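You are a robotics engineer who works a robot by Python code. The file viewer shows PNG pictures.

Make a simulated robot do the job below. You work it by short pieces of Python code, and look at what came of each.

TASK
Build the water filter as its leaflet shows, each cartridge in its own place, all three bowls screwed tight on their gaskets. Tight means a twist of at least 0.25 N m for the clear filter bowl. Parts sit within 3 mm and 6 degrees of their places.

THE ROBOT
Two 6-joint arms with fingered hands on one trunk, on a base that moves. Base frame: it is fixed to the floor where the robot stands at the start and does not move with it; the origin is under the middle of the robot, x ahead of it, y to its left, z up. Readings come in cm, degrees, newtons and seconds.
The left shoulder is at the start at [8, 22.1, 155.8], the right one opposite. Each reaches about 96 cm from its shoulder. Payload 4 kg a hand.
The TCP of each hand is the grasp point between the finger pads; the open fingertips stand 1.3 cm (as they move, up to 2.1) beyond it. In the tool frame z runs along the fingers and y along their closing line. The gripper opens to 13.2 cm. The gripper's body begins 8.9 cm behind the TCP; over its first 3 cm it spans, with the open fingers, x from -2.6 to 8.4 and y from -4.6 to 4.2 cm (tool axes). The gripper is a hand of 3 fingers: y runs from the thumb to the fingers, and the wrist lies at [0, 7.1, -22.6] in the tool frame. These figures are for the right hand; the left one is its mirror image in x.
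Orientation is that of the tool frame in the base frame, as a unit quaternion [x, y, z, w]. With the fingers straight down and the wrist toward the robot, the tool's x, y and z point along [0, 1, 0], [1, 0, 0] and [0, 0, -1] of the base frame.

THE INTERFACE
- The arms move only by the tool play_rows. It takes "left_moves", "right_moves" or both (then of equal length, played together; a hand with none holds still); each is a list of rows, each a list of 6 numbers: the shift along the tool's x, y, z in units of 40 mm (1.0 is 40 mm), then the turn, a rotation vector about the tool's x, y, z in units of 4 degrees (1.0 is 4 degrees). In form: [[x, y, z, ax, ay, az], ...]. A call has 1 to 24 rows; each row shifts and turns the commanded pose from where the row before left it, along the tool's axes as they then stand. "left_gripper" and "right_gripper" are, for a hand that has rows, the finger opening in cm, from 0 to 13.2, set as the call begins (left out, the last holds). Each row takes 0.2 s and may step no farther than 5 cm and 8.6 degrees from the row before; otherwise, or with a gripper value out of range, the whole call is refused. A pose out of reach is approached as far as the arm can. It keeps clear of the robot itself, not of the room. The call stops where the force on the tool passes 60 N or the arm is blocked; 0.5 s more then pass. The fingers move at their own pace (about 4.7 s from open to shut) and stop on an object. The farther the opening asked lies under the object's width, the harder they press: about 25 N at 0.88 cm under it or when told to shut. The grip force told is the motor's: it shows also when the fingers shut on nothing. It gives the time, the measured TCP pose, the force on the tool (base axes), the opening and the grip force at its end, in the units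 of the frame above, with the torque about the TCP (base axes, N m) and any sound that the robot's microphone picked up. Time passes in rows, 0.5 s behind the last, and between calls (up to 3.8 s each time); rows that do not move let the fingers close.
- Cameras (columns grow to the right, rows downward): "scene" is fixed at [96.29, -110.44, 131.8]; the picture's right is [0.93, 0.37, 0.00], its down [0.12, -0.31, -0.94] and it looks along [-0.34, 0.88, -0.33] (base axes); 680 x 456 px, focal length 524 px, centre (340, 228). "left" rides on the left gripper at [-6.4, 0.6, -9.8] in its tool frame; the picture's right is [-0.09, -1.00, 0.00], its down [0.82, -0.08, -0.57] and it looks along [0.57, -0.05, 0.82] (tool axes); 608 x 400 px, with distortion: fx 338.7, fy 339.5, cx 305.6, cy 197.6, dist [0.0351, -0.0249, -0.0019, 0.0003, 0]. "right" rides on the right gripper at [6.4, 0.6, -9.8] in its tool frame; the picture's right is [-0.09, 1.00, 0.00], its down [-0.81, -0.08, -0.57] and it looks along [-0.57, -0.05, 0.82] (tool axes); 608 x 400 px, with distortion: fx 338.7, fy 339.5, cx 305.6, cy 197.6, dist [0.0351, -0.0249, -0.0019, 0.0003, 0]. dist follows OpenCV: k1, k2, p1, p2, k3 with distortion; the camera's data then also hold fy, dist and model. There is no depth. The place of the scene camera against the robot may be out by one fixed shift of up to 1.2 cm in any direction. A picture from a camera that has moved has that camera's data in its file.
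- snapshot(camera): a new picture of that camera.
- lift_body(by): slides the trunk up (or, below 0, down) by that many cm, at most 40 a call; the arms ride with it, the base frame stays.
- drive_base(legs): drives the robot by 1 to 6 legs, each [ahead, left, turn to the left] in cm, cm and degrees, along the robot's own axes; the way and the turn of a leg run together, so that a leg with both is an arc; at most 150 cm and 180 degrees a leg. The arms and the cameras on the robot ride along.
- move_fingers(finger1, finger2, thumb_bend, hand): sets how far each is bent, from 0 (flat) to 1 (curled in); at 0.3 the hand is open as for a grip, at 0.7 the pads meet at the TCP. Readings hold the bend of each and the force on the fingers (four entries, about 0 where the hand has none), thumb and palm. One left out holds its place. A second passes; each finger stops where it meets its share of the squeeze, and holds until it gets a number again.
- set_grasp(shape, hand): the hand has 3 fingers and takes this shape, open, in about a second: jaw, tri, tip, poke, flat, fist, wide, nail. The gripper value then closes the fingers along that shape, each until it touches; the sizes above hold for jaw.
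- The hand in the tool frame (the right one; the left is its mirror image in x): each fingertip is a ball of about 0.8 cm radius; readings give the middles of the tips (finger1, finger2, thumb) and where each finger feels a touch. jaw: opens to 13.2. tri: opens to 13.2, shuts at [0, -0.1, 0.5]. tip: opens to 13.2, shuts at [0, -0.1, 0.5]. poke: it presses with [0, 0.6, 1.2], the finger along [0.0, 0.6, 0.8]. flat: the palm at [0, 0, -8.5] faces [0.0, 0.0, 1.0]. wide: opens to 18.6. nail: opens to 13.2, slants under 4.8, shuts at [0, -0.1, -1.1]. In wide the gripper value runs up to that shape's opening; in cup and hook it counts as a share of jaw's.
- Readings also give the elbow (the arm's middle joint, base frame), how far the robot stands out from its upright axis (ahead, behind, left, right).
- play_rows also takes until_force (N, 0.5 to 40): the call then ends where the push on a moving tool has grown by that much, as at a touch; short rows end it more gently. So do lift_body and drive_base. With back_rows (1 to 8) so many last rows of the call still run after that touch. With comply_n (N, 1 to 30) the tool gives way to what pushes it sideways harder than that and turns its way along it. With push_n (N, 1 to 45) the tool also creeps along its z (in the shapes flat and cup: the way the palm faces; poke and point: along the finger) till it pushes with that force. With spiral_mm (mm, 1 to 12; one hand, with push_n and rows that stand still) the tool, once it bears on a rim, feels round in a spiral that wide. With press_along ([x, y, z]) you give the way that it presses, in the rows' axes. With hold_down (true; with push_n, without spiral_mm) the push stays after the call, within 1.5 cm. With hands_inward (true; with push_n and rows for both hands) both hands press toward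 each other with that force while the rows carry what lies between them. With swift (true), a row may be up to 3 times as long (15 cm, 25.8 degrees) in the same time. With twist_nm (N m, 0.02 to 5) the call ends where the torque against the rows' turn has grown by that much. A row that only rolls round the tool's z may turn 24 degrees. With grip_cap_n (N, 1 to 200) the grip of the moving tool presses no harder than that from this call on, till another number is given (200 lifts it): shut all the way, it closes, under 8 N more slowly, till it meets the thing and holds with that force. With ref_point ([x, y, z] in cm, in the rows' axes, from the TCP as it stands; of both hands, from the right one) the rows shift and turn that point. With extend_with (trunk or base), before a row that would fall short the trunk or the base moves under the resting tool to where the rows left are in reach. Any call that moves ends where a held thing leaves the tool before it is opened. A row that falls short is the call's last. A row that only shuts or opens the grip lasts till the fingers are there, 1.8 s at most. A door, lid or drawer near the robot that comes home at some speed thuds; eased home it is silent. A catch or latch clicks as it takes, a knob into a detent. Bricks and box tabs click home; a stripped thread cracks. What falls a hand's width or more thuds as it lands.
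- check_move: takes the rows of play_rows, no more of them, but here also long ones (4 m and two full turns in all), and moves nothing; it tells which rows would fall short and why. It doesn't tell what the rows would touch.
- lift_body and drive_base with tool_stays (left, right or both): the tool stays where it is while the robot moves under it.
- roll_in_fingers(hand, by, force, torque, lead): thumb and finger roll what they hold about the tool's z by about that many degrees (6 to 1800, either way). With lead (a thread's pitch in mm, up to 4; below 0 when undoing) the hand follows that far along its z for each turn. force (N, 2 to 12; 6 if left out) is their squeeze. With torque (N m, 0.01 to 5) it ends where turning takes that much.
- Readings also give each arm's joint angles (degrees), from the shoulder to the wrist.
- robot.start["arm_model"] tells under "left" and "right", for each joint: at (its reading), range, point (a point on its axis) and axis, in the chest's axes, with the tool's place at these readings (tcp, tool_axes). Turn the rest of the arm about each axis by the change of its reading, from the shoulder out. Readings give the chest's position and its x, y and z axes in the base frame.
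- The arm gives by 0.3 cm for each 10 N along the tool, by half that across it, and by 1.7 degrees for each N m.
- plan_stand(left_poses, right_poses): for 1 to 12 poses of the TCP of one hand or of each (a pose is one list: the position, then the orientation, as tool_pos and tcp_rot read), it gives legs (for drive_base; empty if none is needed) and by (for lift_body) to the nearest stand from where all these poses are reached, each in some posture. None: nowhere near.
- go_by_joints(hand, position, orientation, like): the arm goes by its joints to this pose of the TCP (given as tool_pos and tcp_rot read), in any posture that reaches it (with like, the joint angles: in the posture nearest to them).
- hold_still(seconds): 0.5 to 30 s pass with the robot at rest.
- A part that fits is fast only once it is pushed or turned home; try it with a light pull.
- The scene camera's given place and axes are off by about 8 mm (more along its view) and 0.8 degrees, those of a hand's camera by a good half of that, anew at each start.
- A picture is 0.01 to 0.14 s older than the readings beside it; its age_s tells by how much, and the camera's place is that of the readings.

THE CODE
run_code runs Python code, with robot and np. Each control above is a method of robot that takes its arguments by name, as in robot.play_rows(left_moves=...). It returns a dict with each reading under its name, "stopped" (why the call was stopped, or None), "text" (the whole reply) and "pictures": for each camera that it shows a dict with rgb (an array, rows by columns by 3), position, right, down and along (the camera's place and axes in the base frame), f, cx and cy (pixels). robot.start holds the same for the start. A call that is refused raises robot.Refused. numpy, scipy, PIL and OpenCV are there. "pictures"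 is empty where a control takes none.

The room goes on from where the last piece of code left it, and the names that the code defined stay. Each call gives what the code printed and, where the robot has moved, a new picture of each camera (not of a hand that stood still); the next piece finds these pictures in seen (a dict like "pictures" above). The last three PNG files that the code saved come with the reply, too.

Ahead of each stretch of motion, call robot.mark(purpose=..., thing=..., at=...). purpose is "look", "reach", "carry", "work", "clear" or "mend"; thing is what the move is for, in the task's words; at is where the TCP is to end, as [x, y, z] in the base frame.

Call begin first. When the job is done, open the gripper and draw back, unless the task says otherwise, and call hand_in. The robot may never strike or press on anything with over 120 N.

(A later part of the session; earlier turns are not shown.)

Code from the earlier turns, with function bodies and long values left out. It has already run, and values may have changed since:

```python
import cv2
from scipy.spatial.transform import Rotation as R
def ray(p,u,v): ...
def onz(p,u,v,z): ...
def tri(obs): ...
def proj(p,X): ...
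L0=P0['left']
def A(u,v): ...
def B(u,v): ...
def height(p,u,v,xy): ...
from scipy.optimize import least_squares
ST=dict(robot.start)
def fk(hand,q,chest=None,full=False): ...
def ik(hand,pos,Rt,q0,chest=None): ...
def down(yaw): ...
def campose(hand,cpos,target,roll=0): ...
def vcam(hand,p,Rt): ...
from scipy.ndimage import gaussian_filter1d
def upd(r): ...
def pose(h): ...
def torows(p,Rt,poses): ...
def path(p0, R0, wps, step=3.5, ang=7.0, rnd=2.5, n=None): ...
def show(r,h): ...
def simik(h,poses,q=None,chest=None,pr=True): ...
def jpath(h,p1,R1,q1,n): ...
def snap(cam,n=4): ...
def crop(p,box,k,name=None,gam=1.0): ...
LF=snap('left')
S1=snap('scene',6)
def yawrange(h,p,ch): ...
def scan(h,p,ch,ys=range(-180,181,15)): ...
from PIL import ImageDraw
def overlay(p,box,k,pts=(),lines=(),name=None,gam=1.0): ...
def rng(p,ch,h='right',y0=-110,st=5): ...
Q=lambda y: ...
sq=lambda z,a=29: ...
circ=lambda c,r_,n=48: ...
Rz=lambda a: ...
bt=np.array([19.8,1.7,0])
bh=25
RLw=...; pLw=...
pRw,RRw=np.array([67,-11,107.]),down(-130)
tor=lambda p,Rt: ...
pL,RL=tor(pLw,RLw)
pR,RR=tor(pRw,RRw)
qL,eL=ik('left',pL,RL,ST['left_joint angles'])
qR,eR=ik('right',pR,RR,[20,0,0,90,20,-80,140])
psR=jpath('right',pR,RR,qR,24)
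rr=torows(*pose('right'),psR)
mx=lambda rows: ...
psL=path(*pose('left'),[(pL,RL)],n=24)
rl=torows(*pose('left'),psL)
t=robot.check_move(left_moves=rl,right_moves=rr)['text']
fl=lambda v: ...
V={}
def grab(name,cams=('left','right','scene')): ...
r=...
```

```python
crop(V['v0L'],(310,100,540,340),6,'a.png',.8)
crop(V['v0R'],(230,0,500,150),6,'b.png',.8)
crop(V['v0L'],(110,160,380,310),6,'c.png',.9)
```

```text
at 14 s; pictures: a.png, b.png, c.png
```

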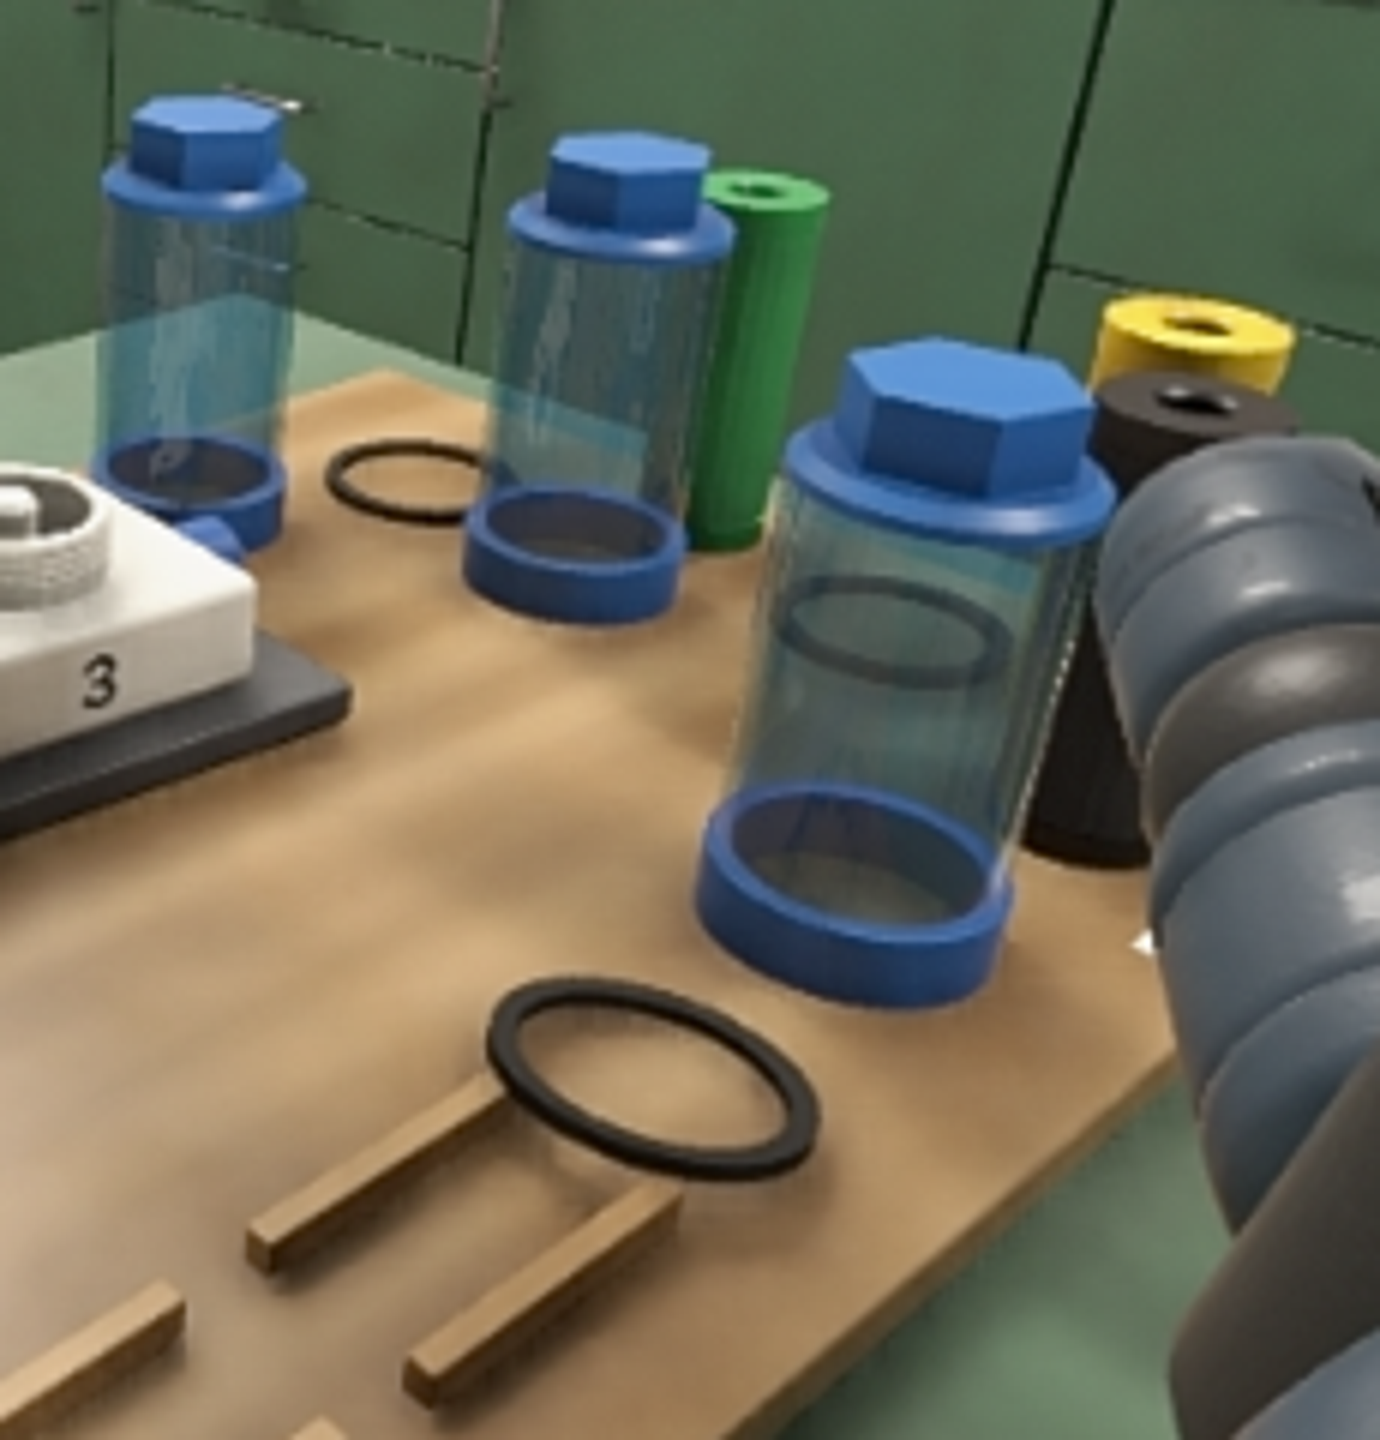

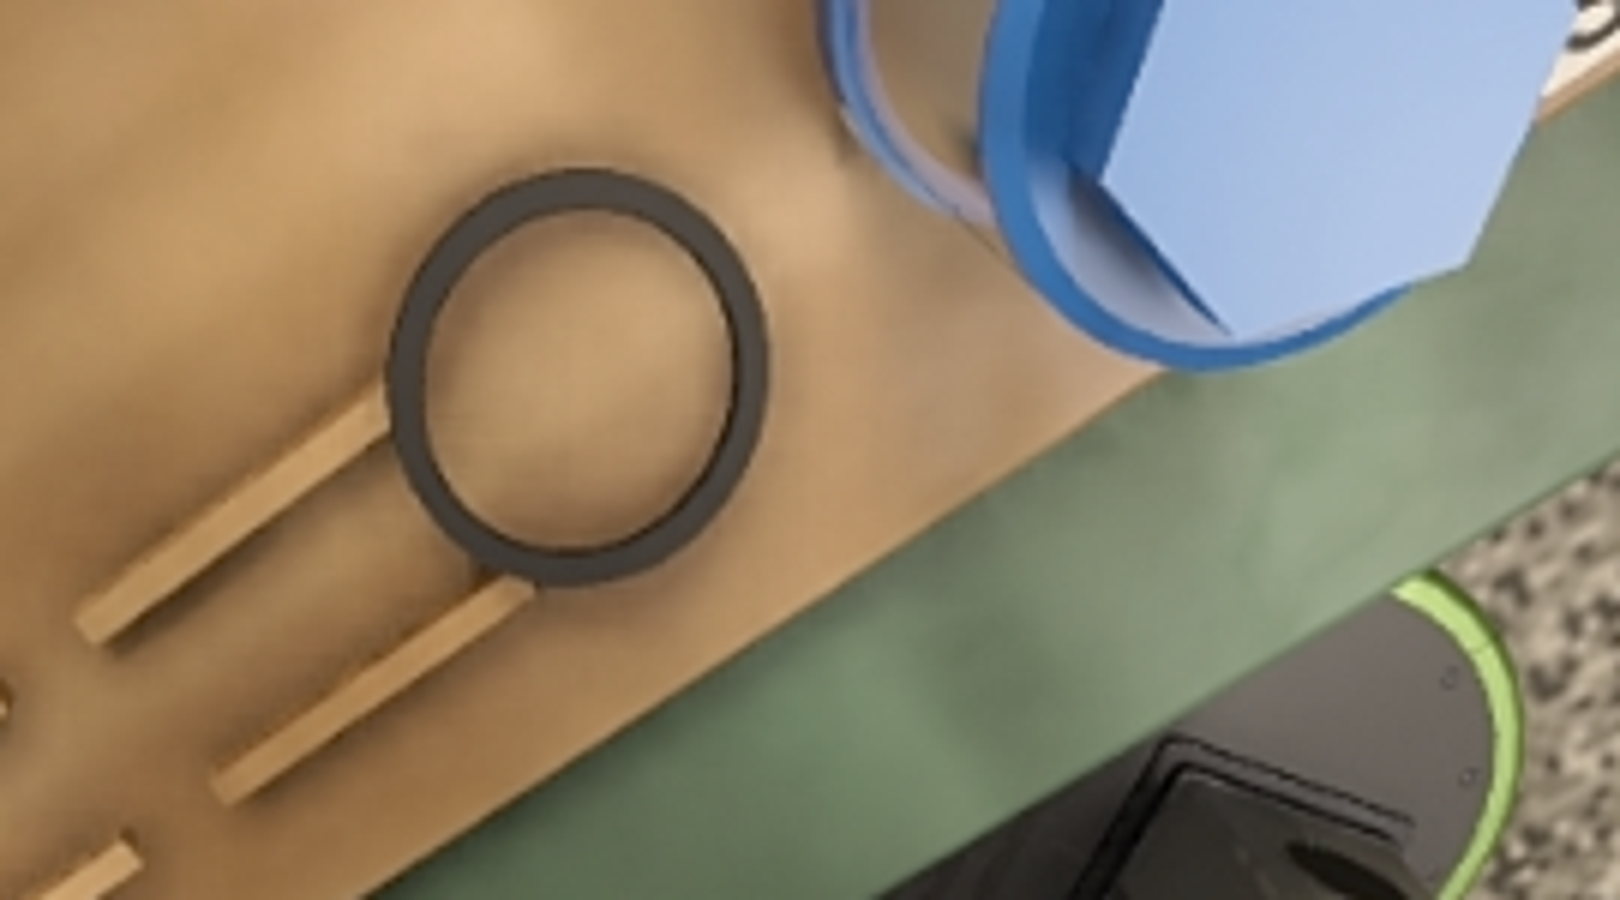

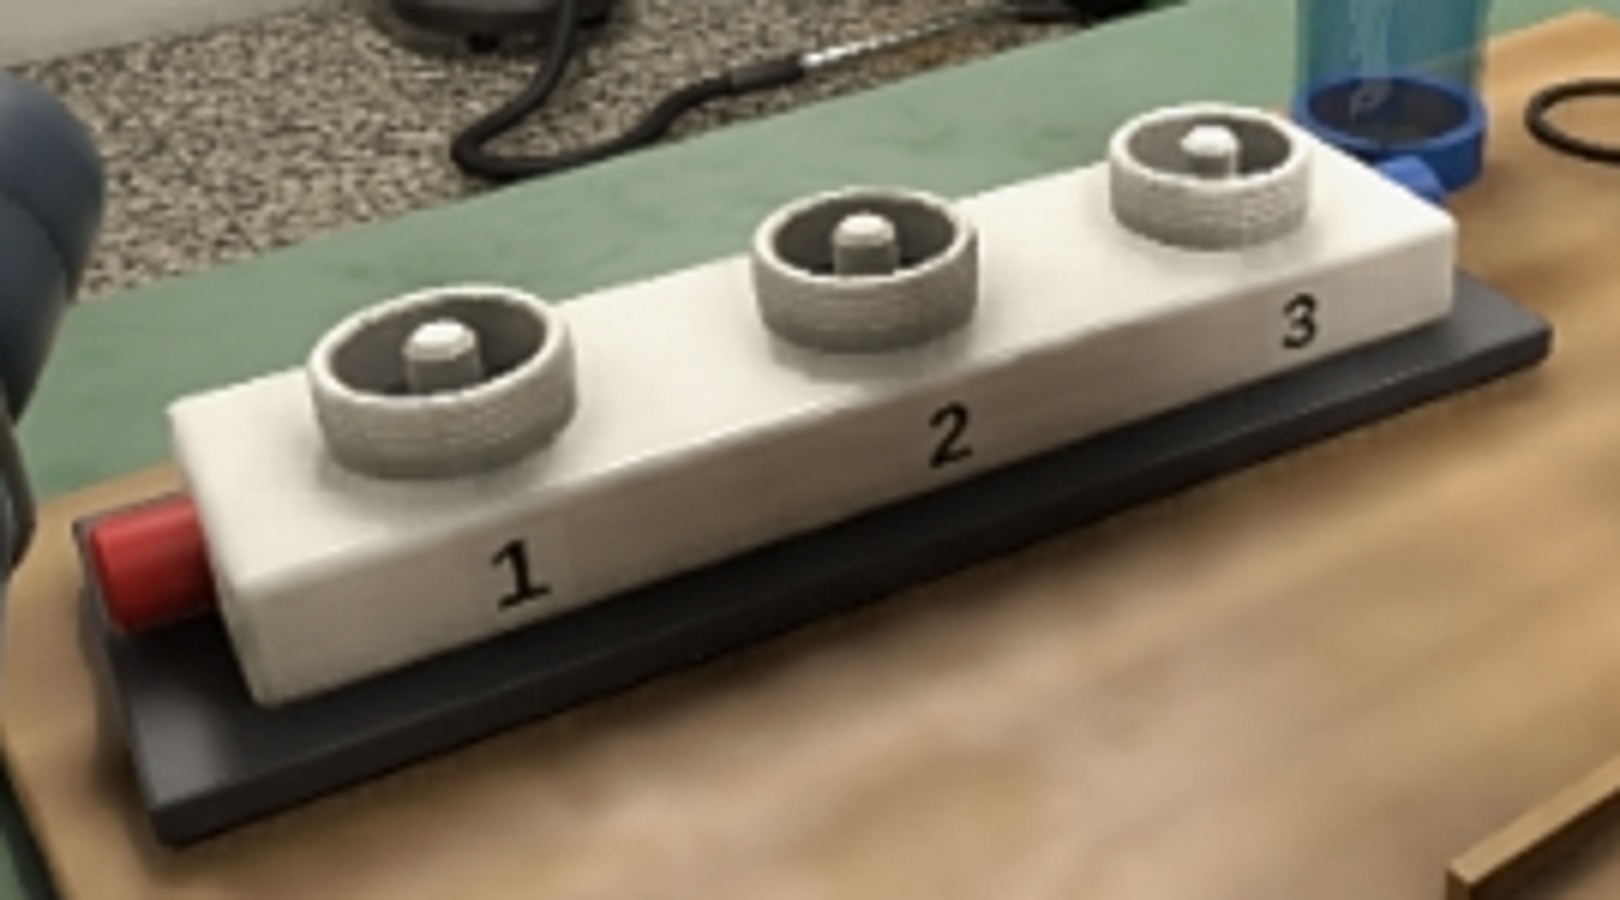

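```python
crop(V['v0S'],(285,225,445,335),10,'a.png',.8)
crop(V['v0S'],(375,230,545,390),8,'b.png',.8)
crop(V['v0R'],(0,0,330,240),5,'c.png',.8)
```

```text
at 14 s; pictures: a.png, b.png, c.png
```

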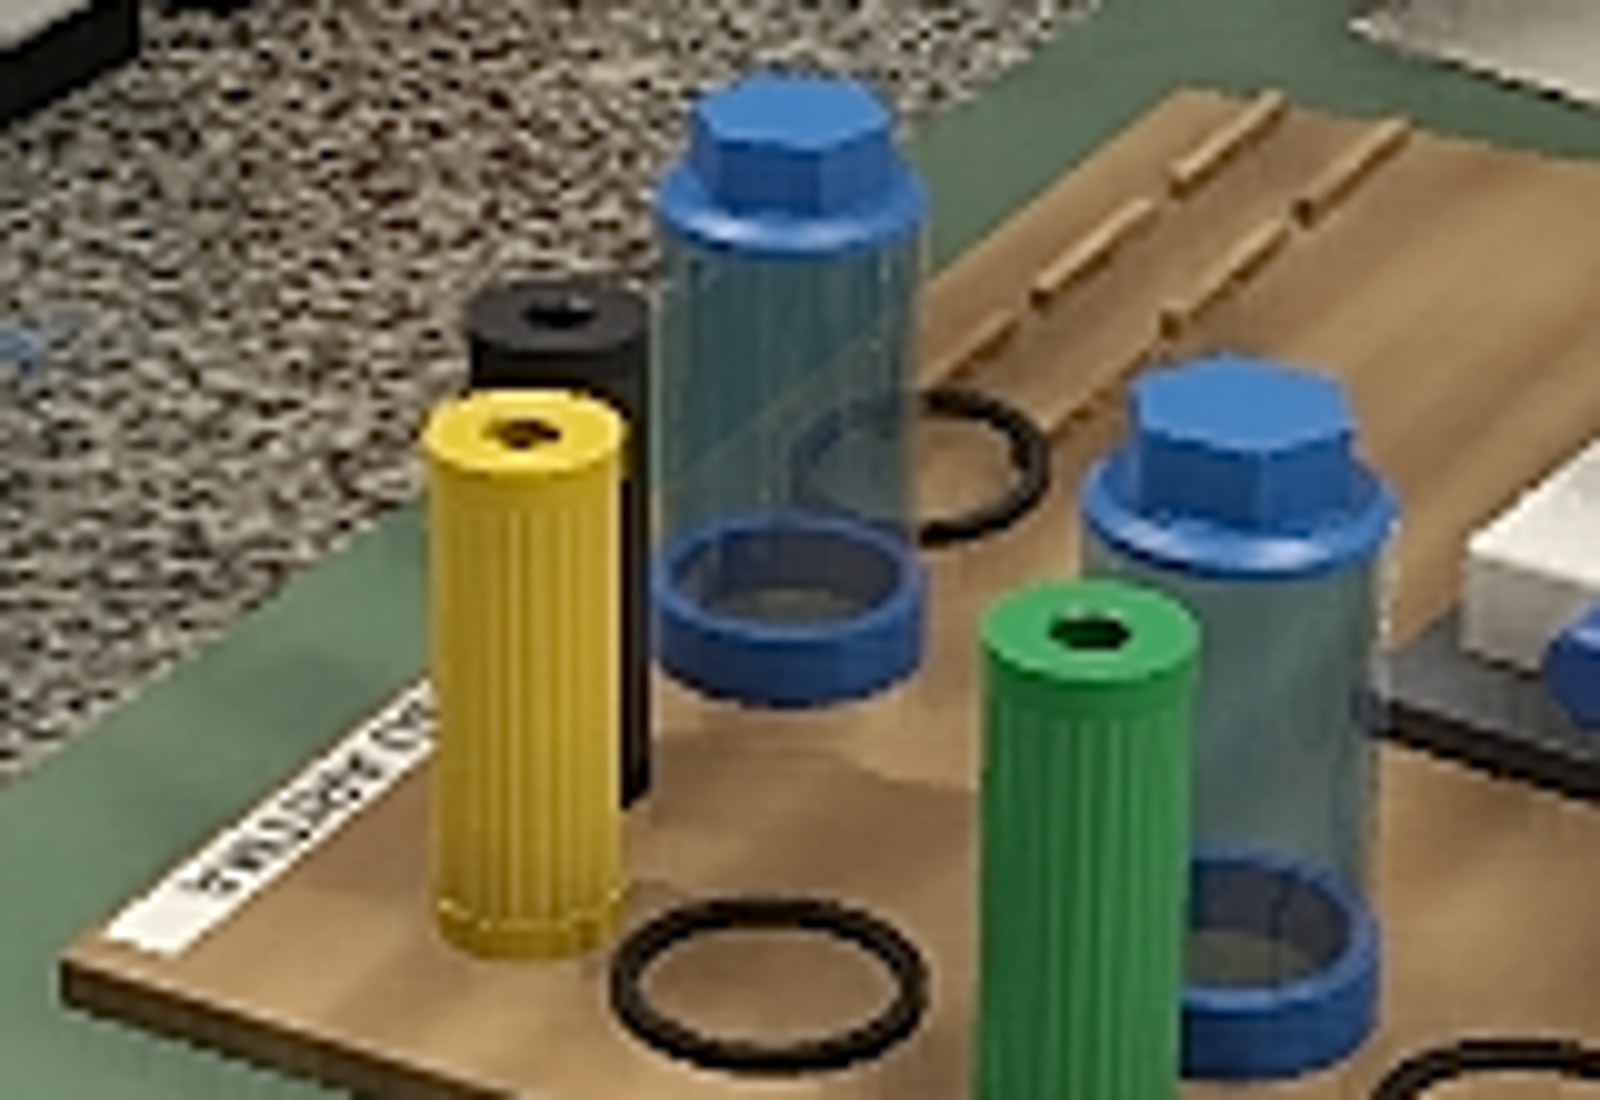

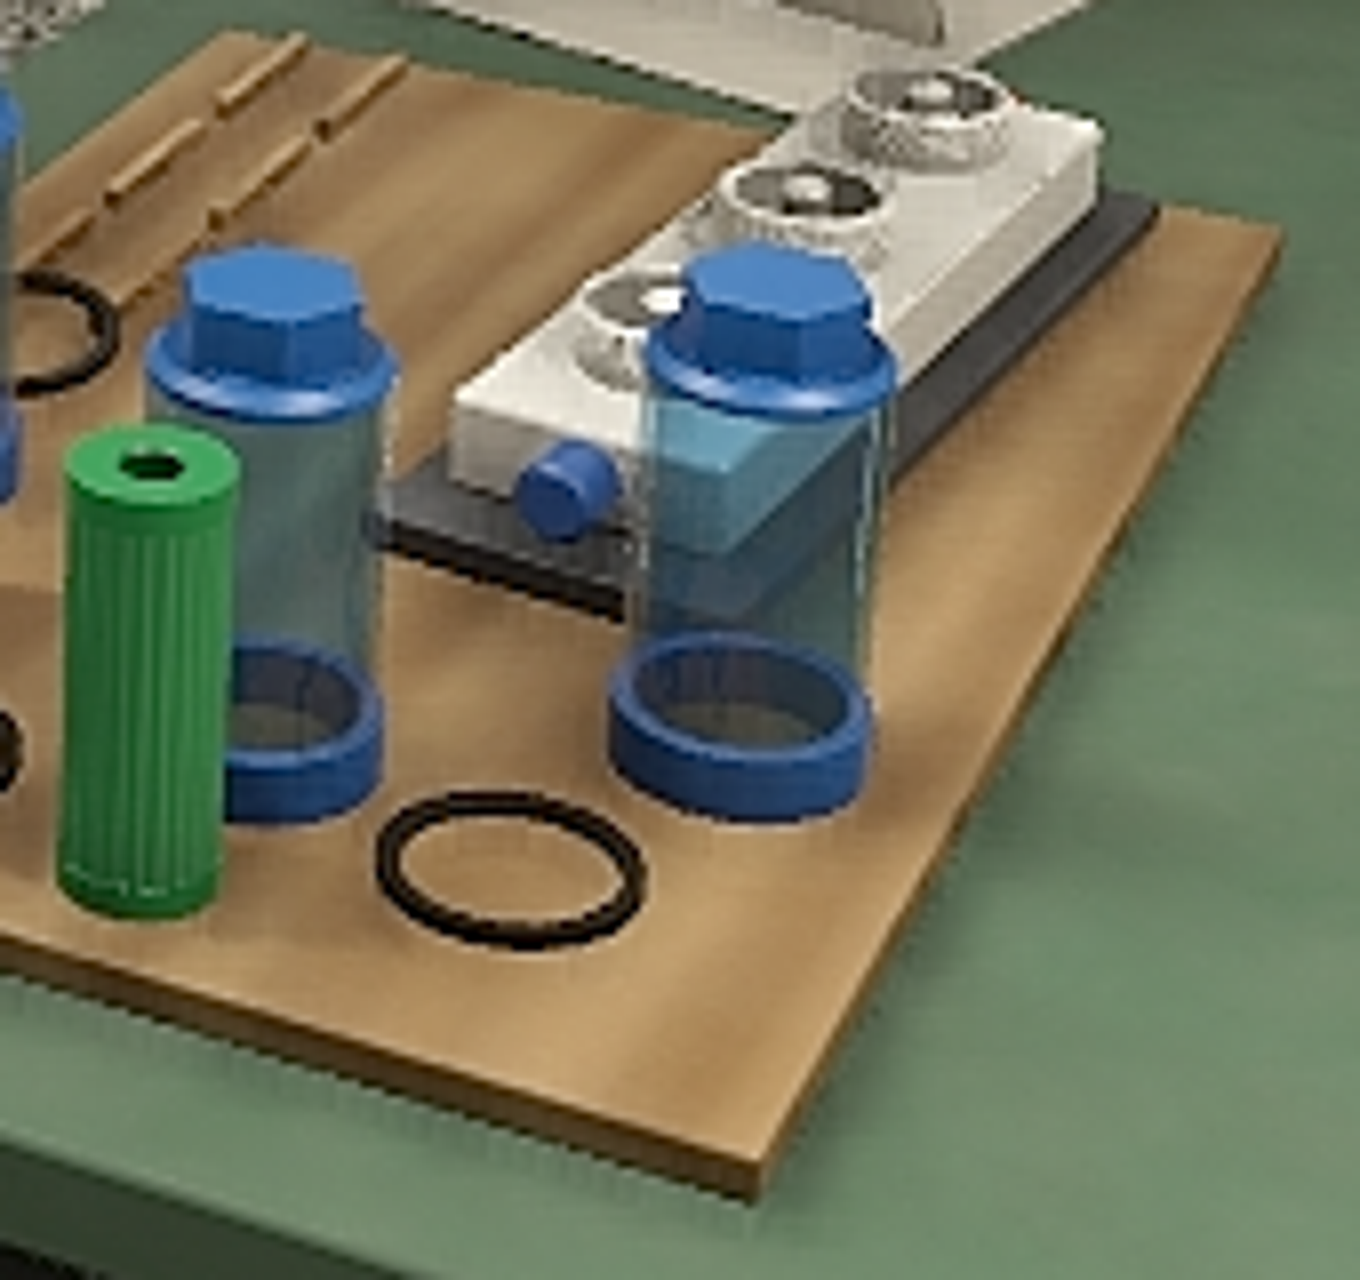

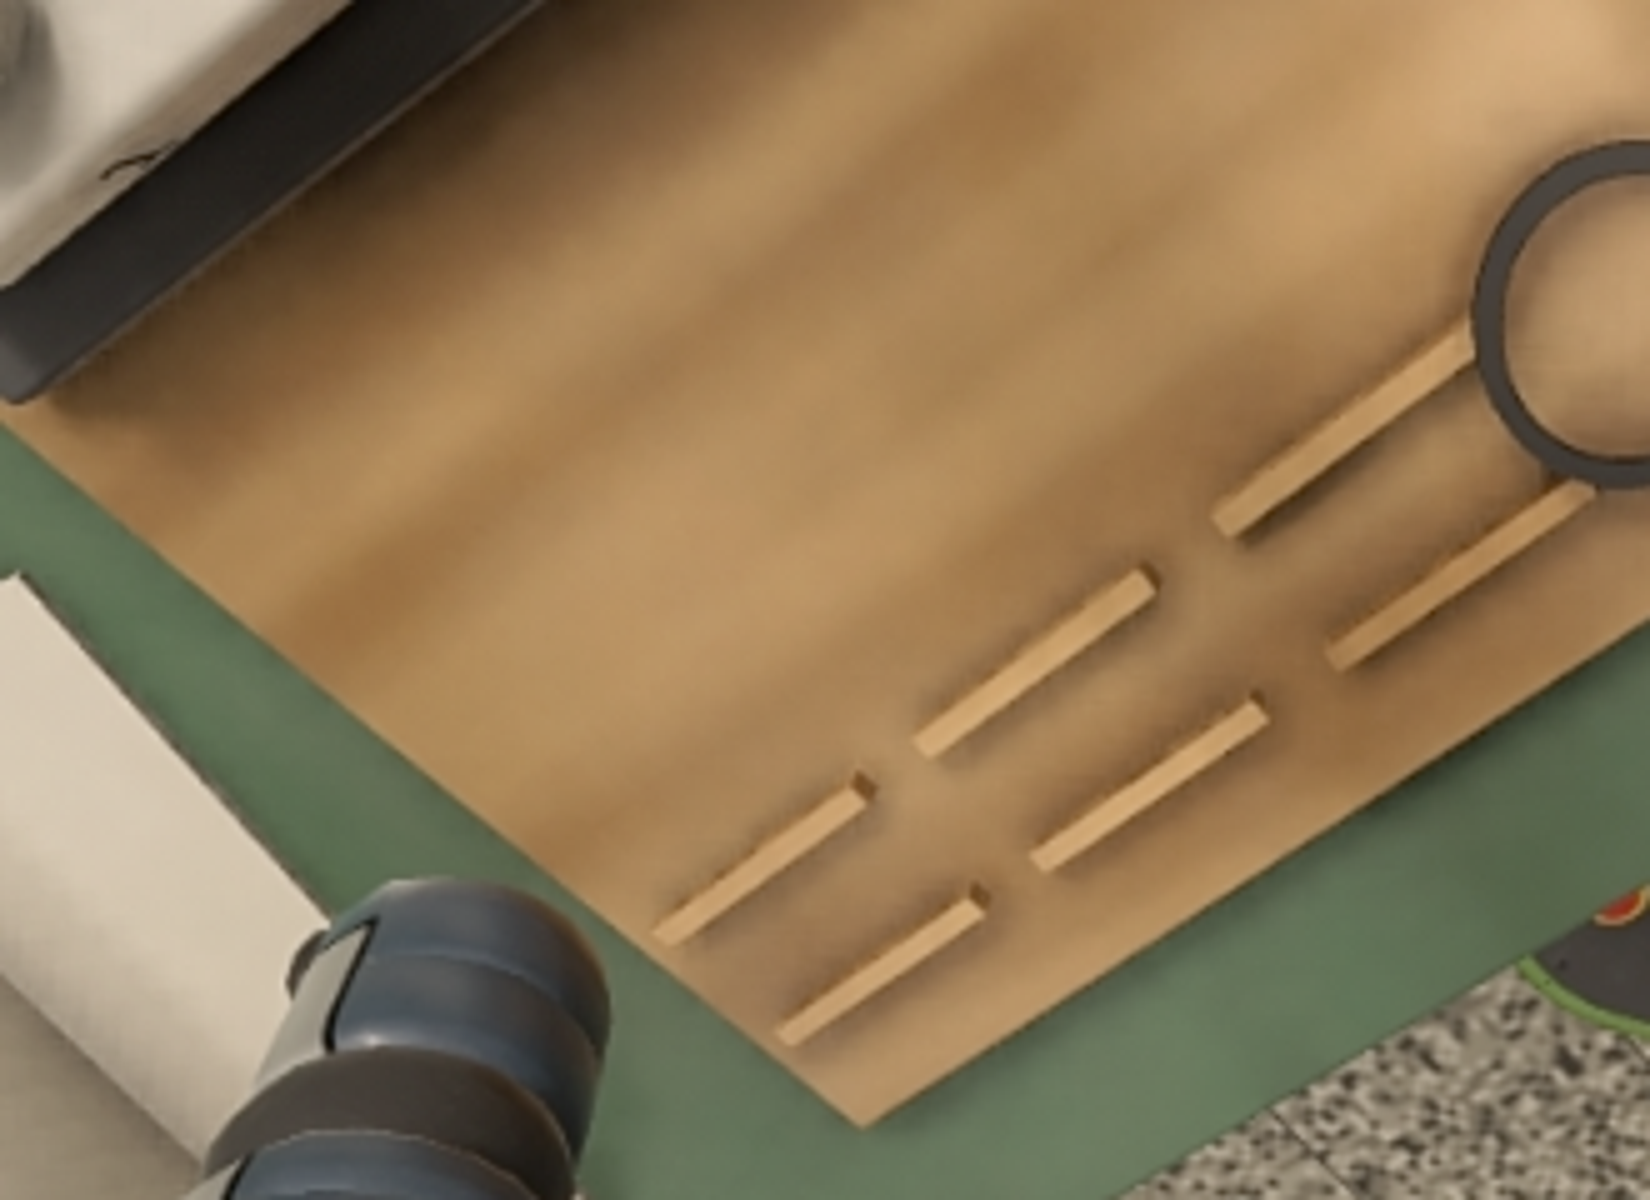

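```python
def tipsw(h):
    p,Rt=pose(h);return p+np.array(ST[h+'_fingertips'])@Rt.T
def ball(p,c,r_=.8):
    d=c-p['position'];d/=np.linalg.norm(d);a=np.cross(d,[0.1,0.2,1]);a/=np.linalg.norm(a);b=np.cross(d,a)
    return np.array([c+r_*(a*np.cos(t)+b*np.sin(t)) for t in np.linspace(0,2*np.pi,33)])
T=np.r_[tipsw('right'),tipsw('left')]
overlay(V['v0S'],(340,120,440,190),12,T,[ball(V['v0S'],c) for c in T],'a.png',.7)
overlay(V['v0R'],(0,80,608,400),3,T[[0,1,2,5]],[ball(V['v0R'],c) for c in T[[0,1,2,5]]],'b.png',.7)
overlay(V['v0L'],(0,0,608,260),3,T,[ball(V['v0L'],c) for c in T],'c.png',.7)
```

```text
at 14 s; pictures: a.png, b.png, c.png
```

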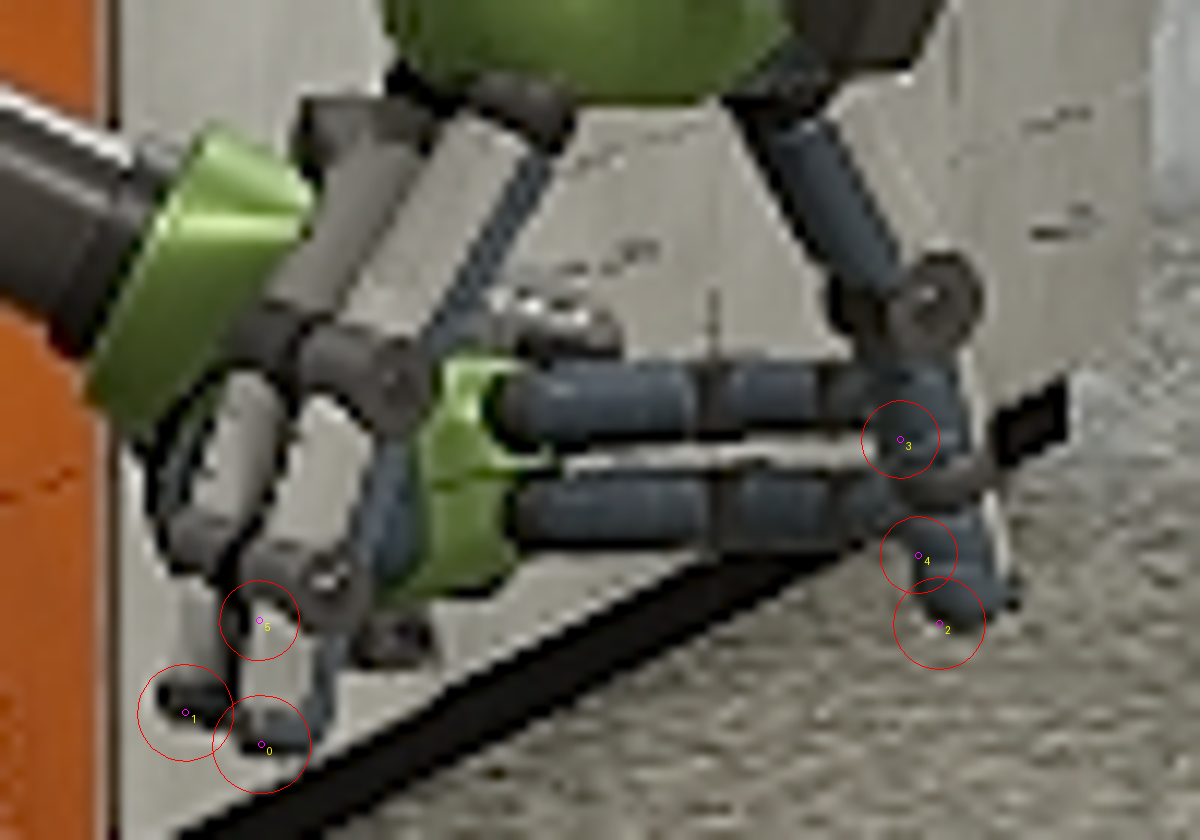

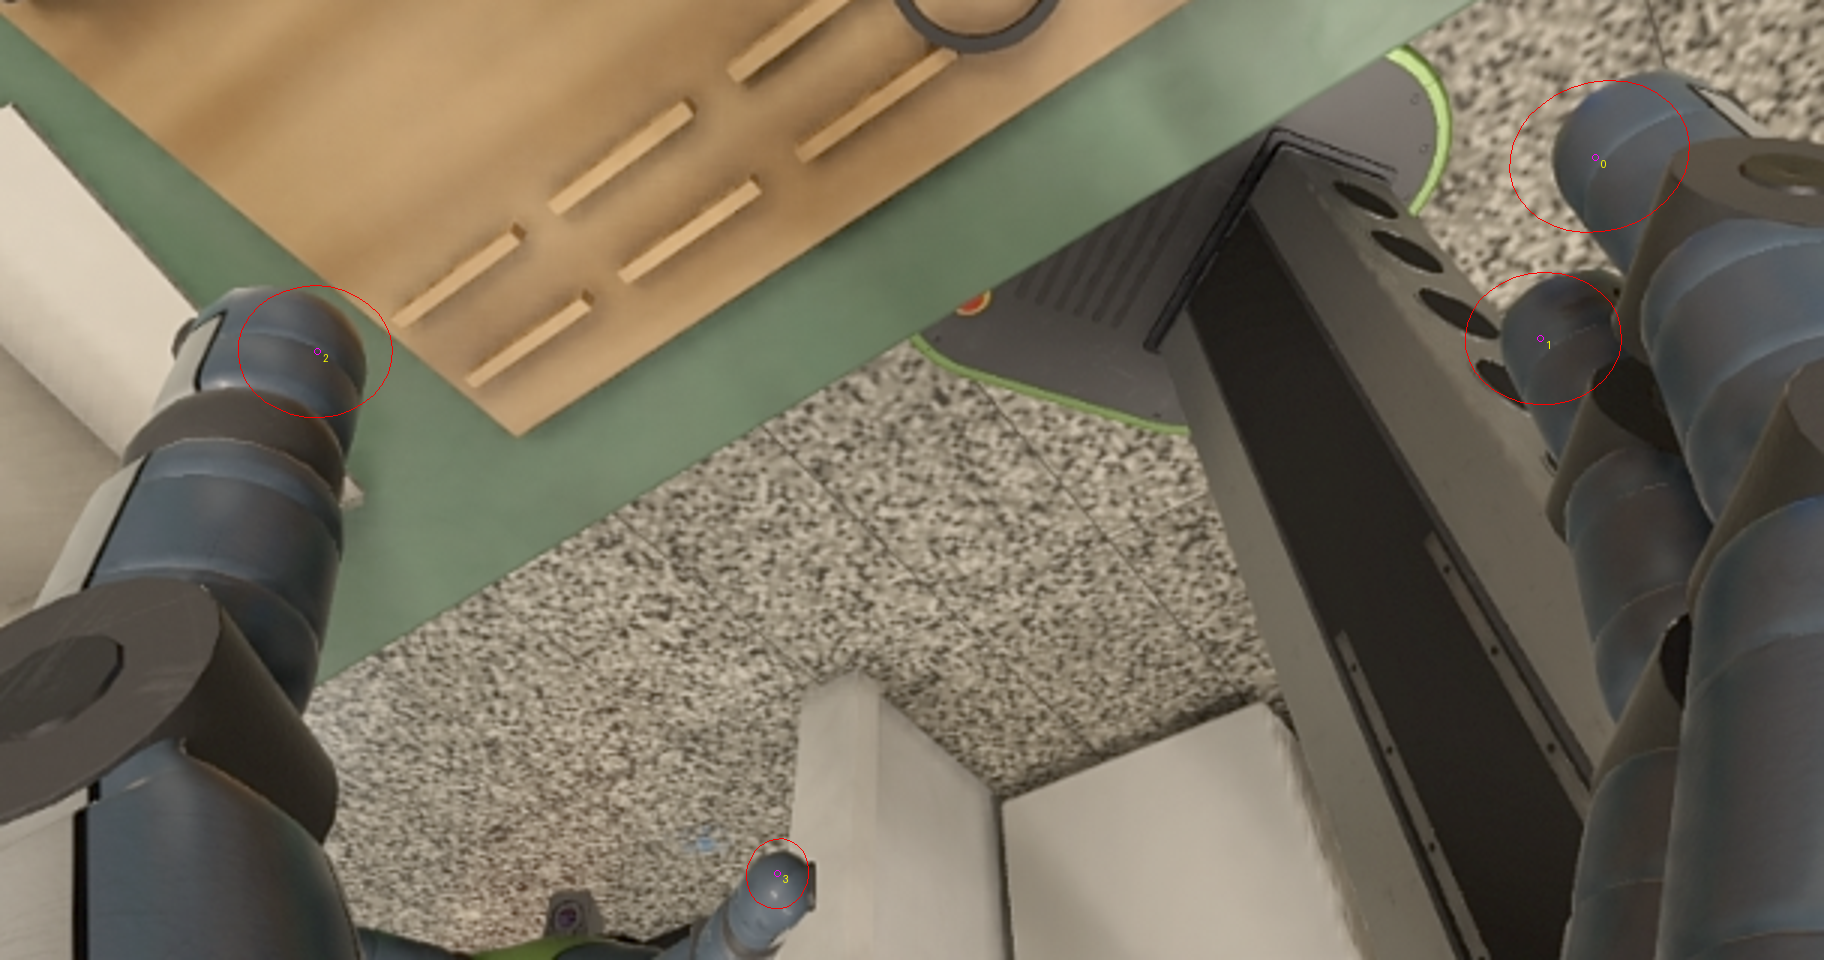

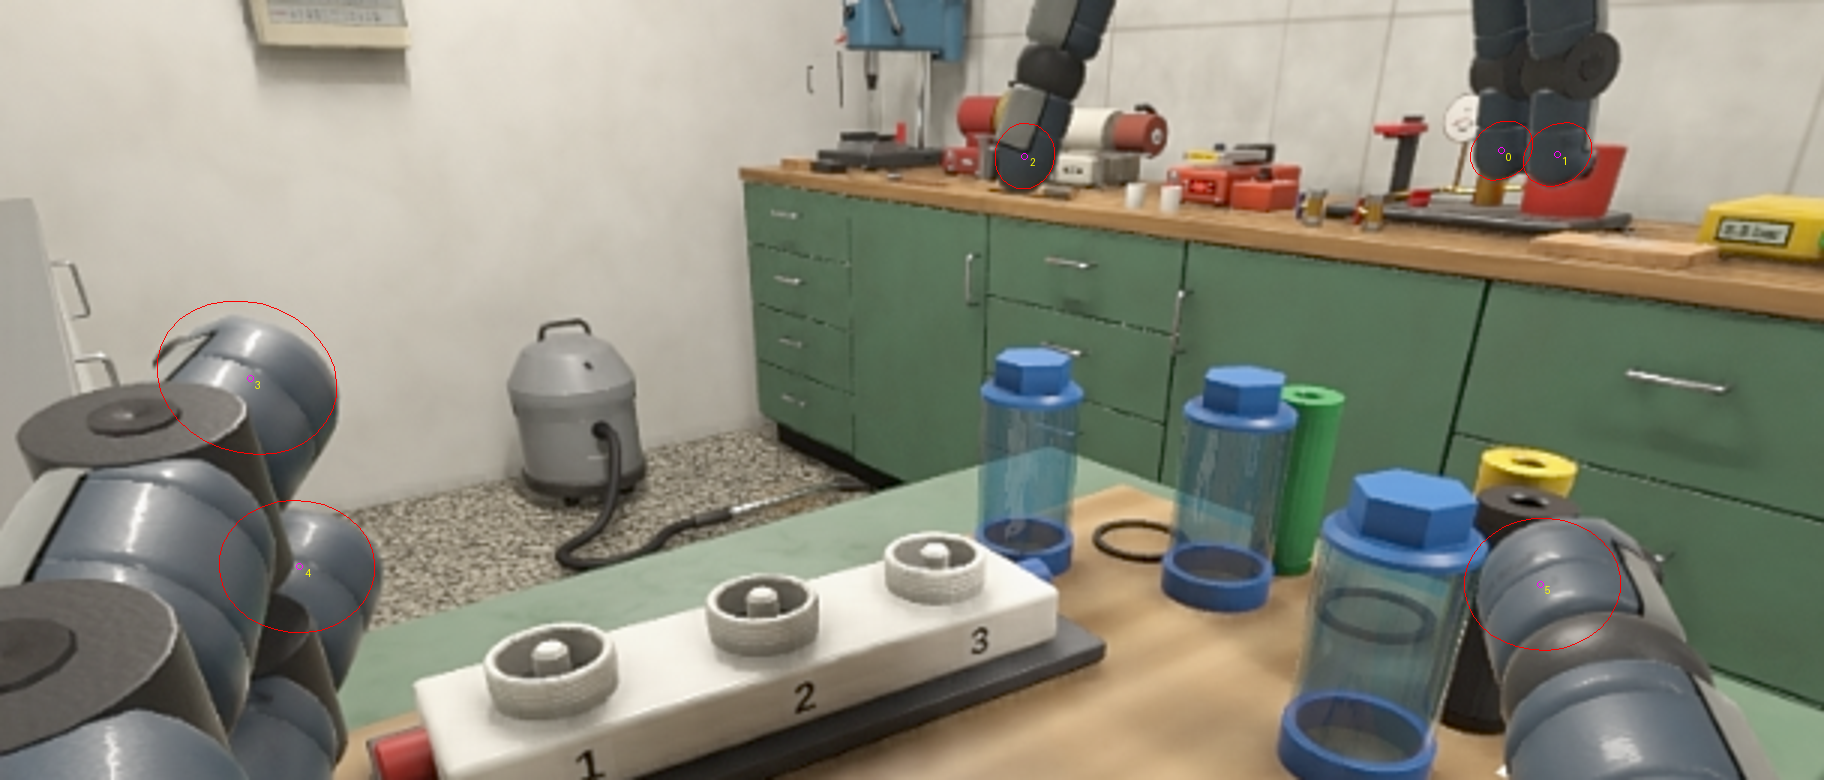

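```python
LF['cam']='left';V['LF']=LF;L0=dict(L0);L0['cam']='left';V['L0']=L0
def C_(view,ox,oy,k): return lambda u,v,s=.5:(view,ox+u/k-.5,oy+v/k-.5,s)
La=C_('v0L',310,100,6);Lc=C_('v0L',110,160,6);Lf=C_('v0L',0,0,3);Rb=C_('v0R',230,0,6);Rc=C_('v0R',0,0,5);Rf=C_('v0R',0,80,3)
Sa=C_('v0S',285,225,10);Sb=C_('v0S',375,230,8);St=C_('v0S',340,120,12)
OBS=dict(N1=[Lc(440,335),Sb(930,90)],N2=[Lc(865,226),Sb(805,184),C_('LF',540,120,9)(550,286,.8)],N3=[Lc(1209,137),Sb(664,296)],
 yel=[La(1197,323),Sa(524,433)],blk=[La(1198,402),Sa(559,314)],grn=[La(762,190),Sa(1091,632)],
 A=[La(968,378),Sa(793,110),Rb(1337,100,2)],B=[La(630,151),Sb(272,283)],C=[La(207,114),Sb(776,282)],
 Av1=[La(873,393),Rb(1102,183)],Av2=[La(1003,424),Rb(1232,337)],Av3=[La(1093,405),Rb(1467,266)],
 g1=[La(895,630),Sa(770,984)],g2=[La(415,480,1),Sb(511,869)],g3=[La(652,1074),Rb(579,379),Sa(921,468)],
 bFR=[La(388,370,1),Sb(762,1166)],bNL=[Rc(866,1129),Sa(1185,88,1)],
 a1p=[La(259,1236),Rc(1222,527)],a2p=[La(419,1369),Rc(1333,662),Sa(1008,315,1)],a2m=[La(684,1194),Rb(535,595)],
 b1m=[La(175,1291),Rc(1146,584),Sa(1168,315,1)],b2m=[La(335,1428,1),Rc(1258,711),Sa(1040,285,1)],
 c1m=[Rc(858,796),Sa(1302,200,1)],c2m=[Rc(976,908),Sa(1180,175,1)],c1p=[Rc(662,940),Sa(1400,120,1)],c2p=[Rc(784,1040),Sa(1272,95,1)],
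 hb=[Lc(160,812,1.5),Rc(22,398,1.5)],hc=[Lc(1453,214,1),Sb(455,397,1)],
 lf=[('v0S',420,227,1),('L0',213,127,1.5),Rf(362,497,1.5)])
GROUPS=[['N1','N2','N3'],['yel','blk','grn'],['A','B','C','Av1','Av2','Av3'],['g1','g2'],['bFR','bNL'],['a1p','a2p','a2m','b1m','b2m','c1m','c2m','c1p','c2p']]
nomR=np.array([[1.2,7.4,.5],[-1.2,7.4,.5],[0,-7.5,.4]]);nomL=nomR*[-1,1,1]
pr,Rr=V['v0R']['tool'];pl,Rl=V['v0L']['tool'];TR=pr+nomR@Rr.T;TL=pl+nomL@Rl.T
FIX=[(TR[2],Lf(1026,160,1.5)),(TR[0],Lf(1503,153,1.5)),(TR[1],Lf(1562,155,1.5)),(TR[2],St(962,590,1)),(TR[0],St(285,712,1)),(TR[1],St(205,683,1)),(TL[2],Rf(780,880,2)),
 (TR[2],Rf(290,352,4)),(TR[0],Rf(1640,145,4)),(TR[1],Rf(1577,335,4)),(TL[0],Lf(255,388,4)),(TL[1],Lf(308,572,4)),(TL[2],Lf(1555,585,4))]
MC={c:np.zeros(6) for c in('left','right','scene')};VC={}
def corr(p,m=None,v=None):
    m=MC[p['cam']] if m is None else m
    C=np.array([p['right'],p['down'],p['along']]).T
    pos=p['position']+C@m[:3];C=C@R.from_rotvec(np.radians(m[3:])).as_matrix()
    if v is not None: pos=pos+v[:3];C=R.from_rotvec(np.radians(v[3:])).as_matrix()@C
    d=dict(p);d.update(position=pos,right=C[:,0],down=C[:,1],along=C[:,2]);return d
def cv(n): return corr(V[n],None,VC.get(n))
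LM={}
def ba(pr_=True):
    names=list(OBS);views=sorted({o[0] for n in names for o in OBS[n]}|{o[0] for _,o in FIX});hv=[v for v in views if V[v]['cam']!='scene']
    x0=np.r_[np.concatenate([MC[c] for c in MC]),np.zeros(6*len(hv)),np.concatenate([LM[n] if n in LM else tri([(V[o[0]],o[1],o[2]) for o in OBS[n]])[0] for n in names])]
    def un(x): return dict(zip(MC,x[:18].reshape(3,6))),dict(zip(hv,x[18:18+6*len(hv)].reshape(-1,6))),dict(zip(names,x[18+6*len(hv):].reshape(-1,3)))
    def f(x,rep=False):
        m,vv,X=un(x);res=[]
        for v in views:
            c=corr(V[v],m[V[v]['cam']],vv.get(v))
            it=[(X[n],o,n) for n in names for o in OBS[n] if o[0]==v]+[(P,o,'fix') for P,o in FIX if o[0]==v]
            e=(proj(c,[i[0] for i in it])-np.array([i[1][1:3] for i in it]))/np.array([i[1][3] for i in it])[:,None];res.append(e.ravel())
            if rep: print(v,'rms',np.sqrt((e**2).mean()).round(2),[(i[2],ee.round(1)) for i,ee in zip(it,e) if np.abs(ee).max()>1.5])
        for c in m: res.append(m[c]/(np.array([.7,.7,1.,.6,.6,.6]) if c=='scene' else np.array([.25,.25,.4,.35,.35,.35])))
        for v in vv: res.append(vv[v]/np.array([.08,.08,.08,.1,.1,.1]))
        for g in GROUPS:
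            z=np.array([X[n][2] for n in g if n in X]);res.append((z-z.mean())/.02)
        return np.concatenate(res)
    s=least_squares(f,x0,loss='soft_l1',f_scale=2)
    m,vv,X=un(s.x);MC.update(m);VC.update(vv);LM.update(X)
    if pr_:
        f(s.x,True);sd=np.sqrt(np.diag(np.linalg.inv(s.jac.T@s.jac)));print(MC,sd[:18].reshape(3,6));print(VC)
ba()
for n in LM: print(n,LM[n])
```

```text
L0 rms 0.14 []
LF rms 0.17 []
v0L rms 0.44 [('Av3', array([ 1.6, -0.2]))]
v0R rms 0.35 []
v0S rms 0.39 []
{'left': array([-0.12, -0.04,  0.01,  0.15, -0.  ,  0.26]), 'right': array([-0.21, -0.09,  0.51, -0.29,  0.4 ,  0.02]), 'scene': array([-0.24, -0.39, -1.19, -0.49, -0.15,  0.25])} [[0.12 0.1  0.12 0.16 0.18 0.14]
 [0.12 0.12 0.13 0.25 0.22 0.21]
 [0.34 0.35 0.61 0.18 0.17 0.21]]
{'L0': array([ 0.01,  0.01,  0.01,  0.01, -0.01, -0.  ]), 'LF': array([-0.01, -0.01,  0.01, -0.02, -0.  , -0.02]), 'v0L': array([ 0.02,  0.  ,  0.  ,  0.02, -0.03,  0.01]), 'v0R': array([ 0.01,  0.02, -0.02, -0.  ,  0.03,  0.02])}
N1 [87.34  4.78 88.97]
N2 [85.05 -3.74 88.97]
N3 [ 82.81 -12.22  88.97]
yel [ 63.61 -30.28  93.16]
blk [ 62.16 -24.93  93.16]
grn [ 75.48 -34.47  93.16]
A [ 64.43 -17.66  95.09]
B [ 76.56 -28.62  95.09]
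C [ 86.85 -24.58  95.09]
Av1 [ 65.33 -15.75  95.1 ]
Av2 [ 63.26 -15.92  95.09]
Av3 [ 62.31 -17.85  95.09]
g1 [ 68.7  -31.28  83.29]
g2 [ 83.07 -31.31  83.29]
g3 [64.81 -9.7  83.8 ]
bFR [ 89.71 -39.86  83.02]
bNL [63.38 17.41 83.03]
a1p [67.48 -1.38 83.98]
a2p [64.1  -0.83 83.98]
a2m [62.91 -7.03 83.98]
b1m [67.74  0.54 83.99]
b2m [64.42  1.05 83.99]
c1m [68.98  8.73 83.98]
c2m [65.59  9.27 83.98]
c1p [69.92 15.04 83.98]
c2p [66.5  15.55 83.98]
hb [84.04 12.45 84.27]
hc [ 78.41 -16.02  87.09]
lf [66.17 25.48 82.69]
at 14 s; pictures: none, as the robot has not moved
```

```python
from scipy.ndimage import map_coordinates
def rays(p,uv):
    uv=np.array(uv,float)
    if 'dist' in p:
        K=np.array([[p['f'],0,p['cx']],[0,p['fy'],p['cy']],[0,0,1]])
        xy=cv2.undistortPoints(uv.reshape(-1,1,2),K,np.array(p['dist'],float)).reshape(-1,2)
    else: xy=(uv-[p['cx'],p['cy']])/p['f']
    d=xy[:,:1]*p['right']+xy[:,1:]*p['down']+p['along']
    return np.array(p['position']),d/np.linalg.norm(d,axis=1)[:,None]
def tiltR(t): return R.from_rotvec(np.radians([t[0],t[1],0])).as_matrix()
def sil(p,c,Rm,r_,z0,z1,kind,angs):
    # outline of a short cylinder: 'out' (hull), 'in' (hole), or plain circle if z0==z1
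    a=np.radians(angs);u=np.c_[np.cos(a),np.sin(a),0*a];o=Rm.T@(p['position']-c)
    near=(u[:,:2]@o[:2])>r_
    z=np.where(near,z0,z1) if kind=='out' else np.where(near,z1,z0)
    f=lambda rr:c+(u*rr+np.c_[0*a,0*a,z])@Rm.T
    P=f(r_);uv=proj(p,P);t=proj(p,P+.01*np.c_[-np.sin(a),np.cos(a),0*a]@Rm.T)-uv
    n=np.c_[t[:,1],-t[:,0]];n/=np.linalg.norm(n,axis=1)[:,None];n*=np.sign(((proj(p,f(r_+.01))-uv)*n).sum(1))[:,None]
    return uv,n
def findedge(img,uv,n,w,pol,thr=6):
    s=np.arange(-w-1,w+1.01,.25);out=[]
    for q,nn in zip(uv,n):
        if not(2<q[0]<img.shape[1]-3 and 2<q[1]<img.shape[0]-3): continue
        v=map_coordinates(img,[q[1]+s*nn[1],q[0]+s*nn[0]],order=1,mode='nearest')
        g=gaussian_filter1d(v,2.5,order=1,mode='nearest')*4
        g=np.abs(g) if pol==0 else g*pol
        i=np.argmax(g[4:-4])+4
        if g[i]<thr or g[i]<g[i-1] or g[i]<g[i+1]: continue
        d=(g[i-1]-g[i+1])/(2*(g[i-1]-2*g[i]+g[i+1])-1e-9)
        out.append(q+nn*(s[i]+d*.25))
    return np.array(out).reshape(-1,2)
def edres(p,E,c,Rm,r_,z0,z1,kind):
    if len(E)==0: return np.zeros(0)
    uv,n=sil(p,c,Rm,r_,z0,z1,kind,np.arange(0,360,2.))
    i=np.argmin(((E[:,None]-uv[None])**2).sum(2),1);return ((E-uv[i])*n[i]).sum(1)
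gray=lambda p:p['rgb'].astype(float)@[.5,.4,.1]
def fit(model,x0,views,prior=None,ws=(3,1.5,1.2),pr_=True):
    # model(x,view)->list of (c,Rm,r,z0,z1,kind,angs,pol,chan)
    x=np.array(x0,float);cams={v:(cv(v) if isinstance(v,str) else v) for v in views}
    for w in ws:
        E={v:[findedge(m[8](cams[v]),*sil(cams[v],*m[:7]),w,m[7]) for m in model(x,v)] for v in views}
        def f(x):
            res=[edres(cams[v],e,*m[:6]) for v in views for e,m in zip(E[v],model(x,v))]
            if prior is not None: res.append((x-x0)/np.array(prior))
            return np.concatenate(res)
        s=least_squares(f,x,loss='cauchy',f_scale=.5,diff_step=None);x=s.x
    if pr_: print('fit',x,'n',len(s.fun),'med',np.median(np.abs(s.fun)).round(2))
    return x,E
def drawfit(v,model,x,E=None,k=8,name='a.png',pad=12,gam=.8):
    p=cv(v);cs=[sil(p,*m[:6],np.arange(0,361,3.))[0] for m in model(x,v)];al=np.concatenate(cs)
    box=(int(max(al[:,0].min()-pad,0)),int(max(al[:,1].min()-pad,0)),int(min(al[:,0].max()+pad,p['rgb'].shape[1])),int(min(al[:,1].max()+pad,p['rgb'].shape[0])))
    k=max(1,min(k,int(1100/max(box[2]-box[0],box[3]-box[1]))))
    im=crop(p,box,k,gam=gam);d=ImageDraw.Draw(im);g=lambda uv:[((u+.5-box[0])*k,(w+.5-box[1])*k) for u,w in uv]
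    for c in cs: d.line(g(c),fill=(255,0,0))
    if E:
        for e in E[v]:
            for u,w in g(e): d.ellipse((u-1,w-1,u+1,w+1),fill=(0,255,0))
    im.save(name)
ALL=np.arange(0,360,5.)
def gask(x,v):
    c,Rm=x[:3],tiltR(x[3:5]);ri,ro,t=x[5:8]
    return [(c,Rm,ro,-t/2,t/2,'out',ALL,1,gray),(c,Rm,ri,-t/2,t/2,'in',ALL,-1,gray)]
xg3,E=fit(gask,np.r_[LM['g3'],12,0,2.3,2.8,.35],['v0L','v0R','v0S'])
drawfit('v0L',gask,xg3,E,12,'a.png');drawfit('v0R',gask,xg3,E,10,'b.png')
for g in('g1','g2'): fit(gask,np.r_[LM[g],0,0,xg3[5:]],['v0L','v0S'],ws=(1.5,1))
```

```text
fit [64.78 -9.62 83.87  8.89 -1.38  2.39  2.92  0.33] n 408 med 0.13
fit [ 68.78 -31.27  83.29   0.09   0.05   2.43   2.94   0.34] n 279 med 0.1
fit [ 83.02 -31.34  83.29   0.15  -0.15   2.44   2.93   0.33] n 268 med 0.1
at 14 s; pictures: a.png, b.png
```

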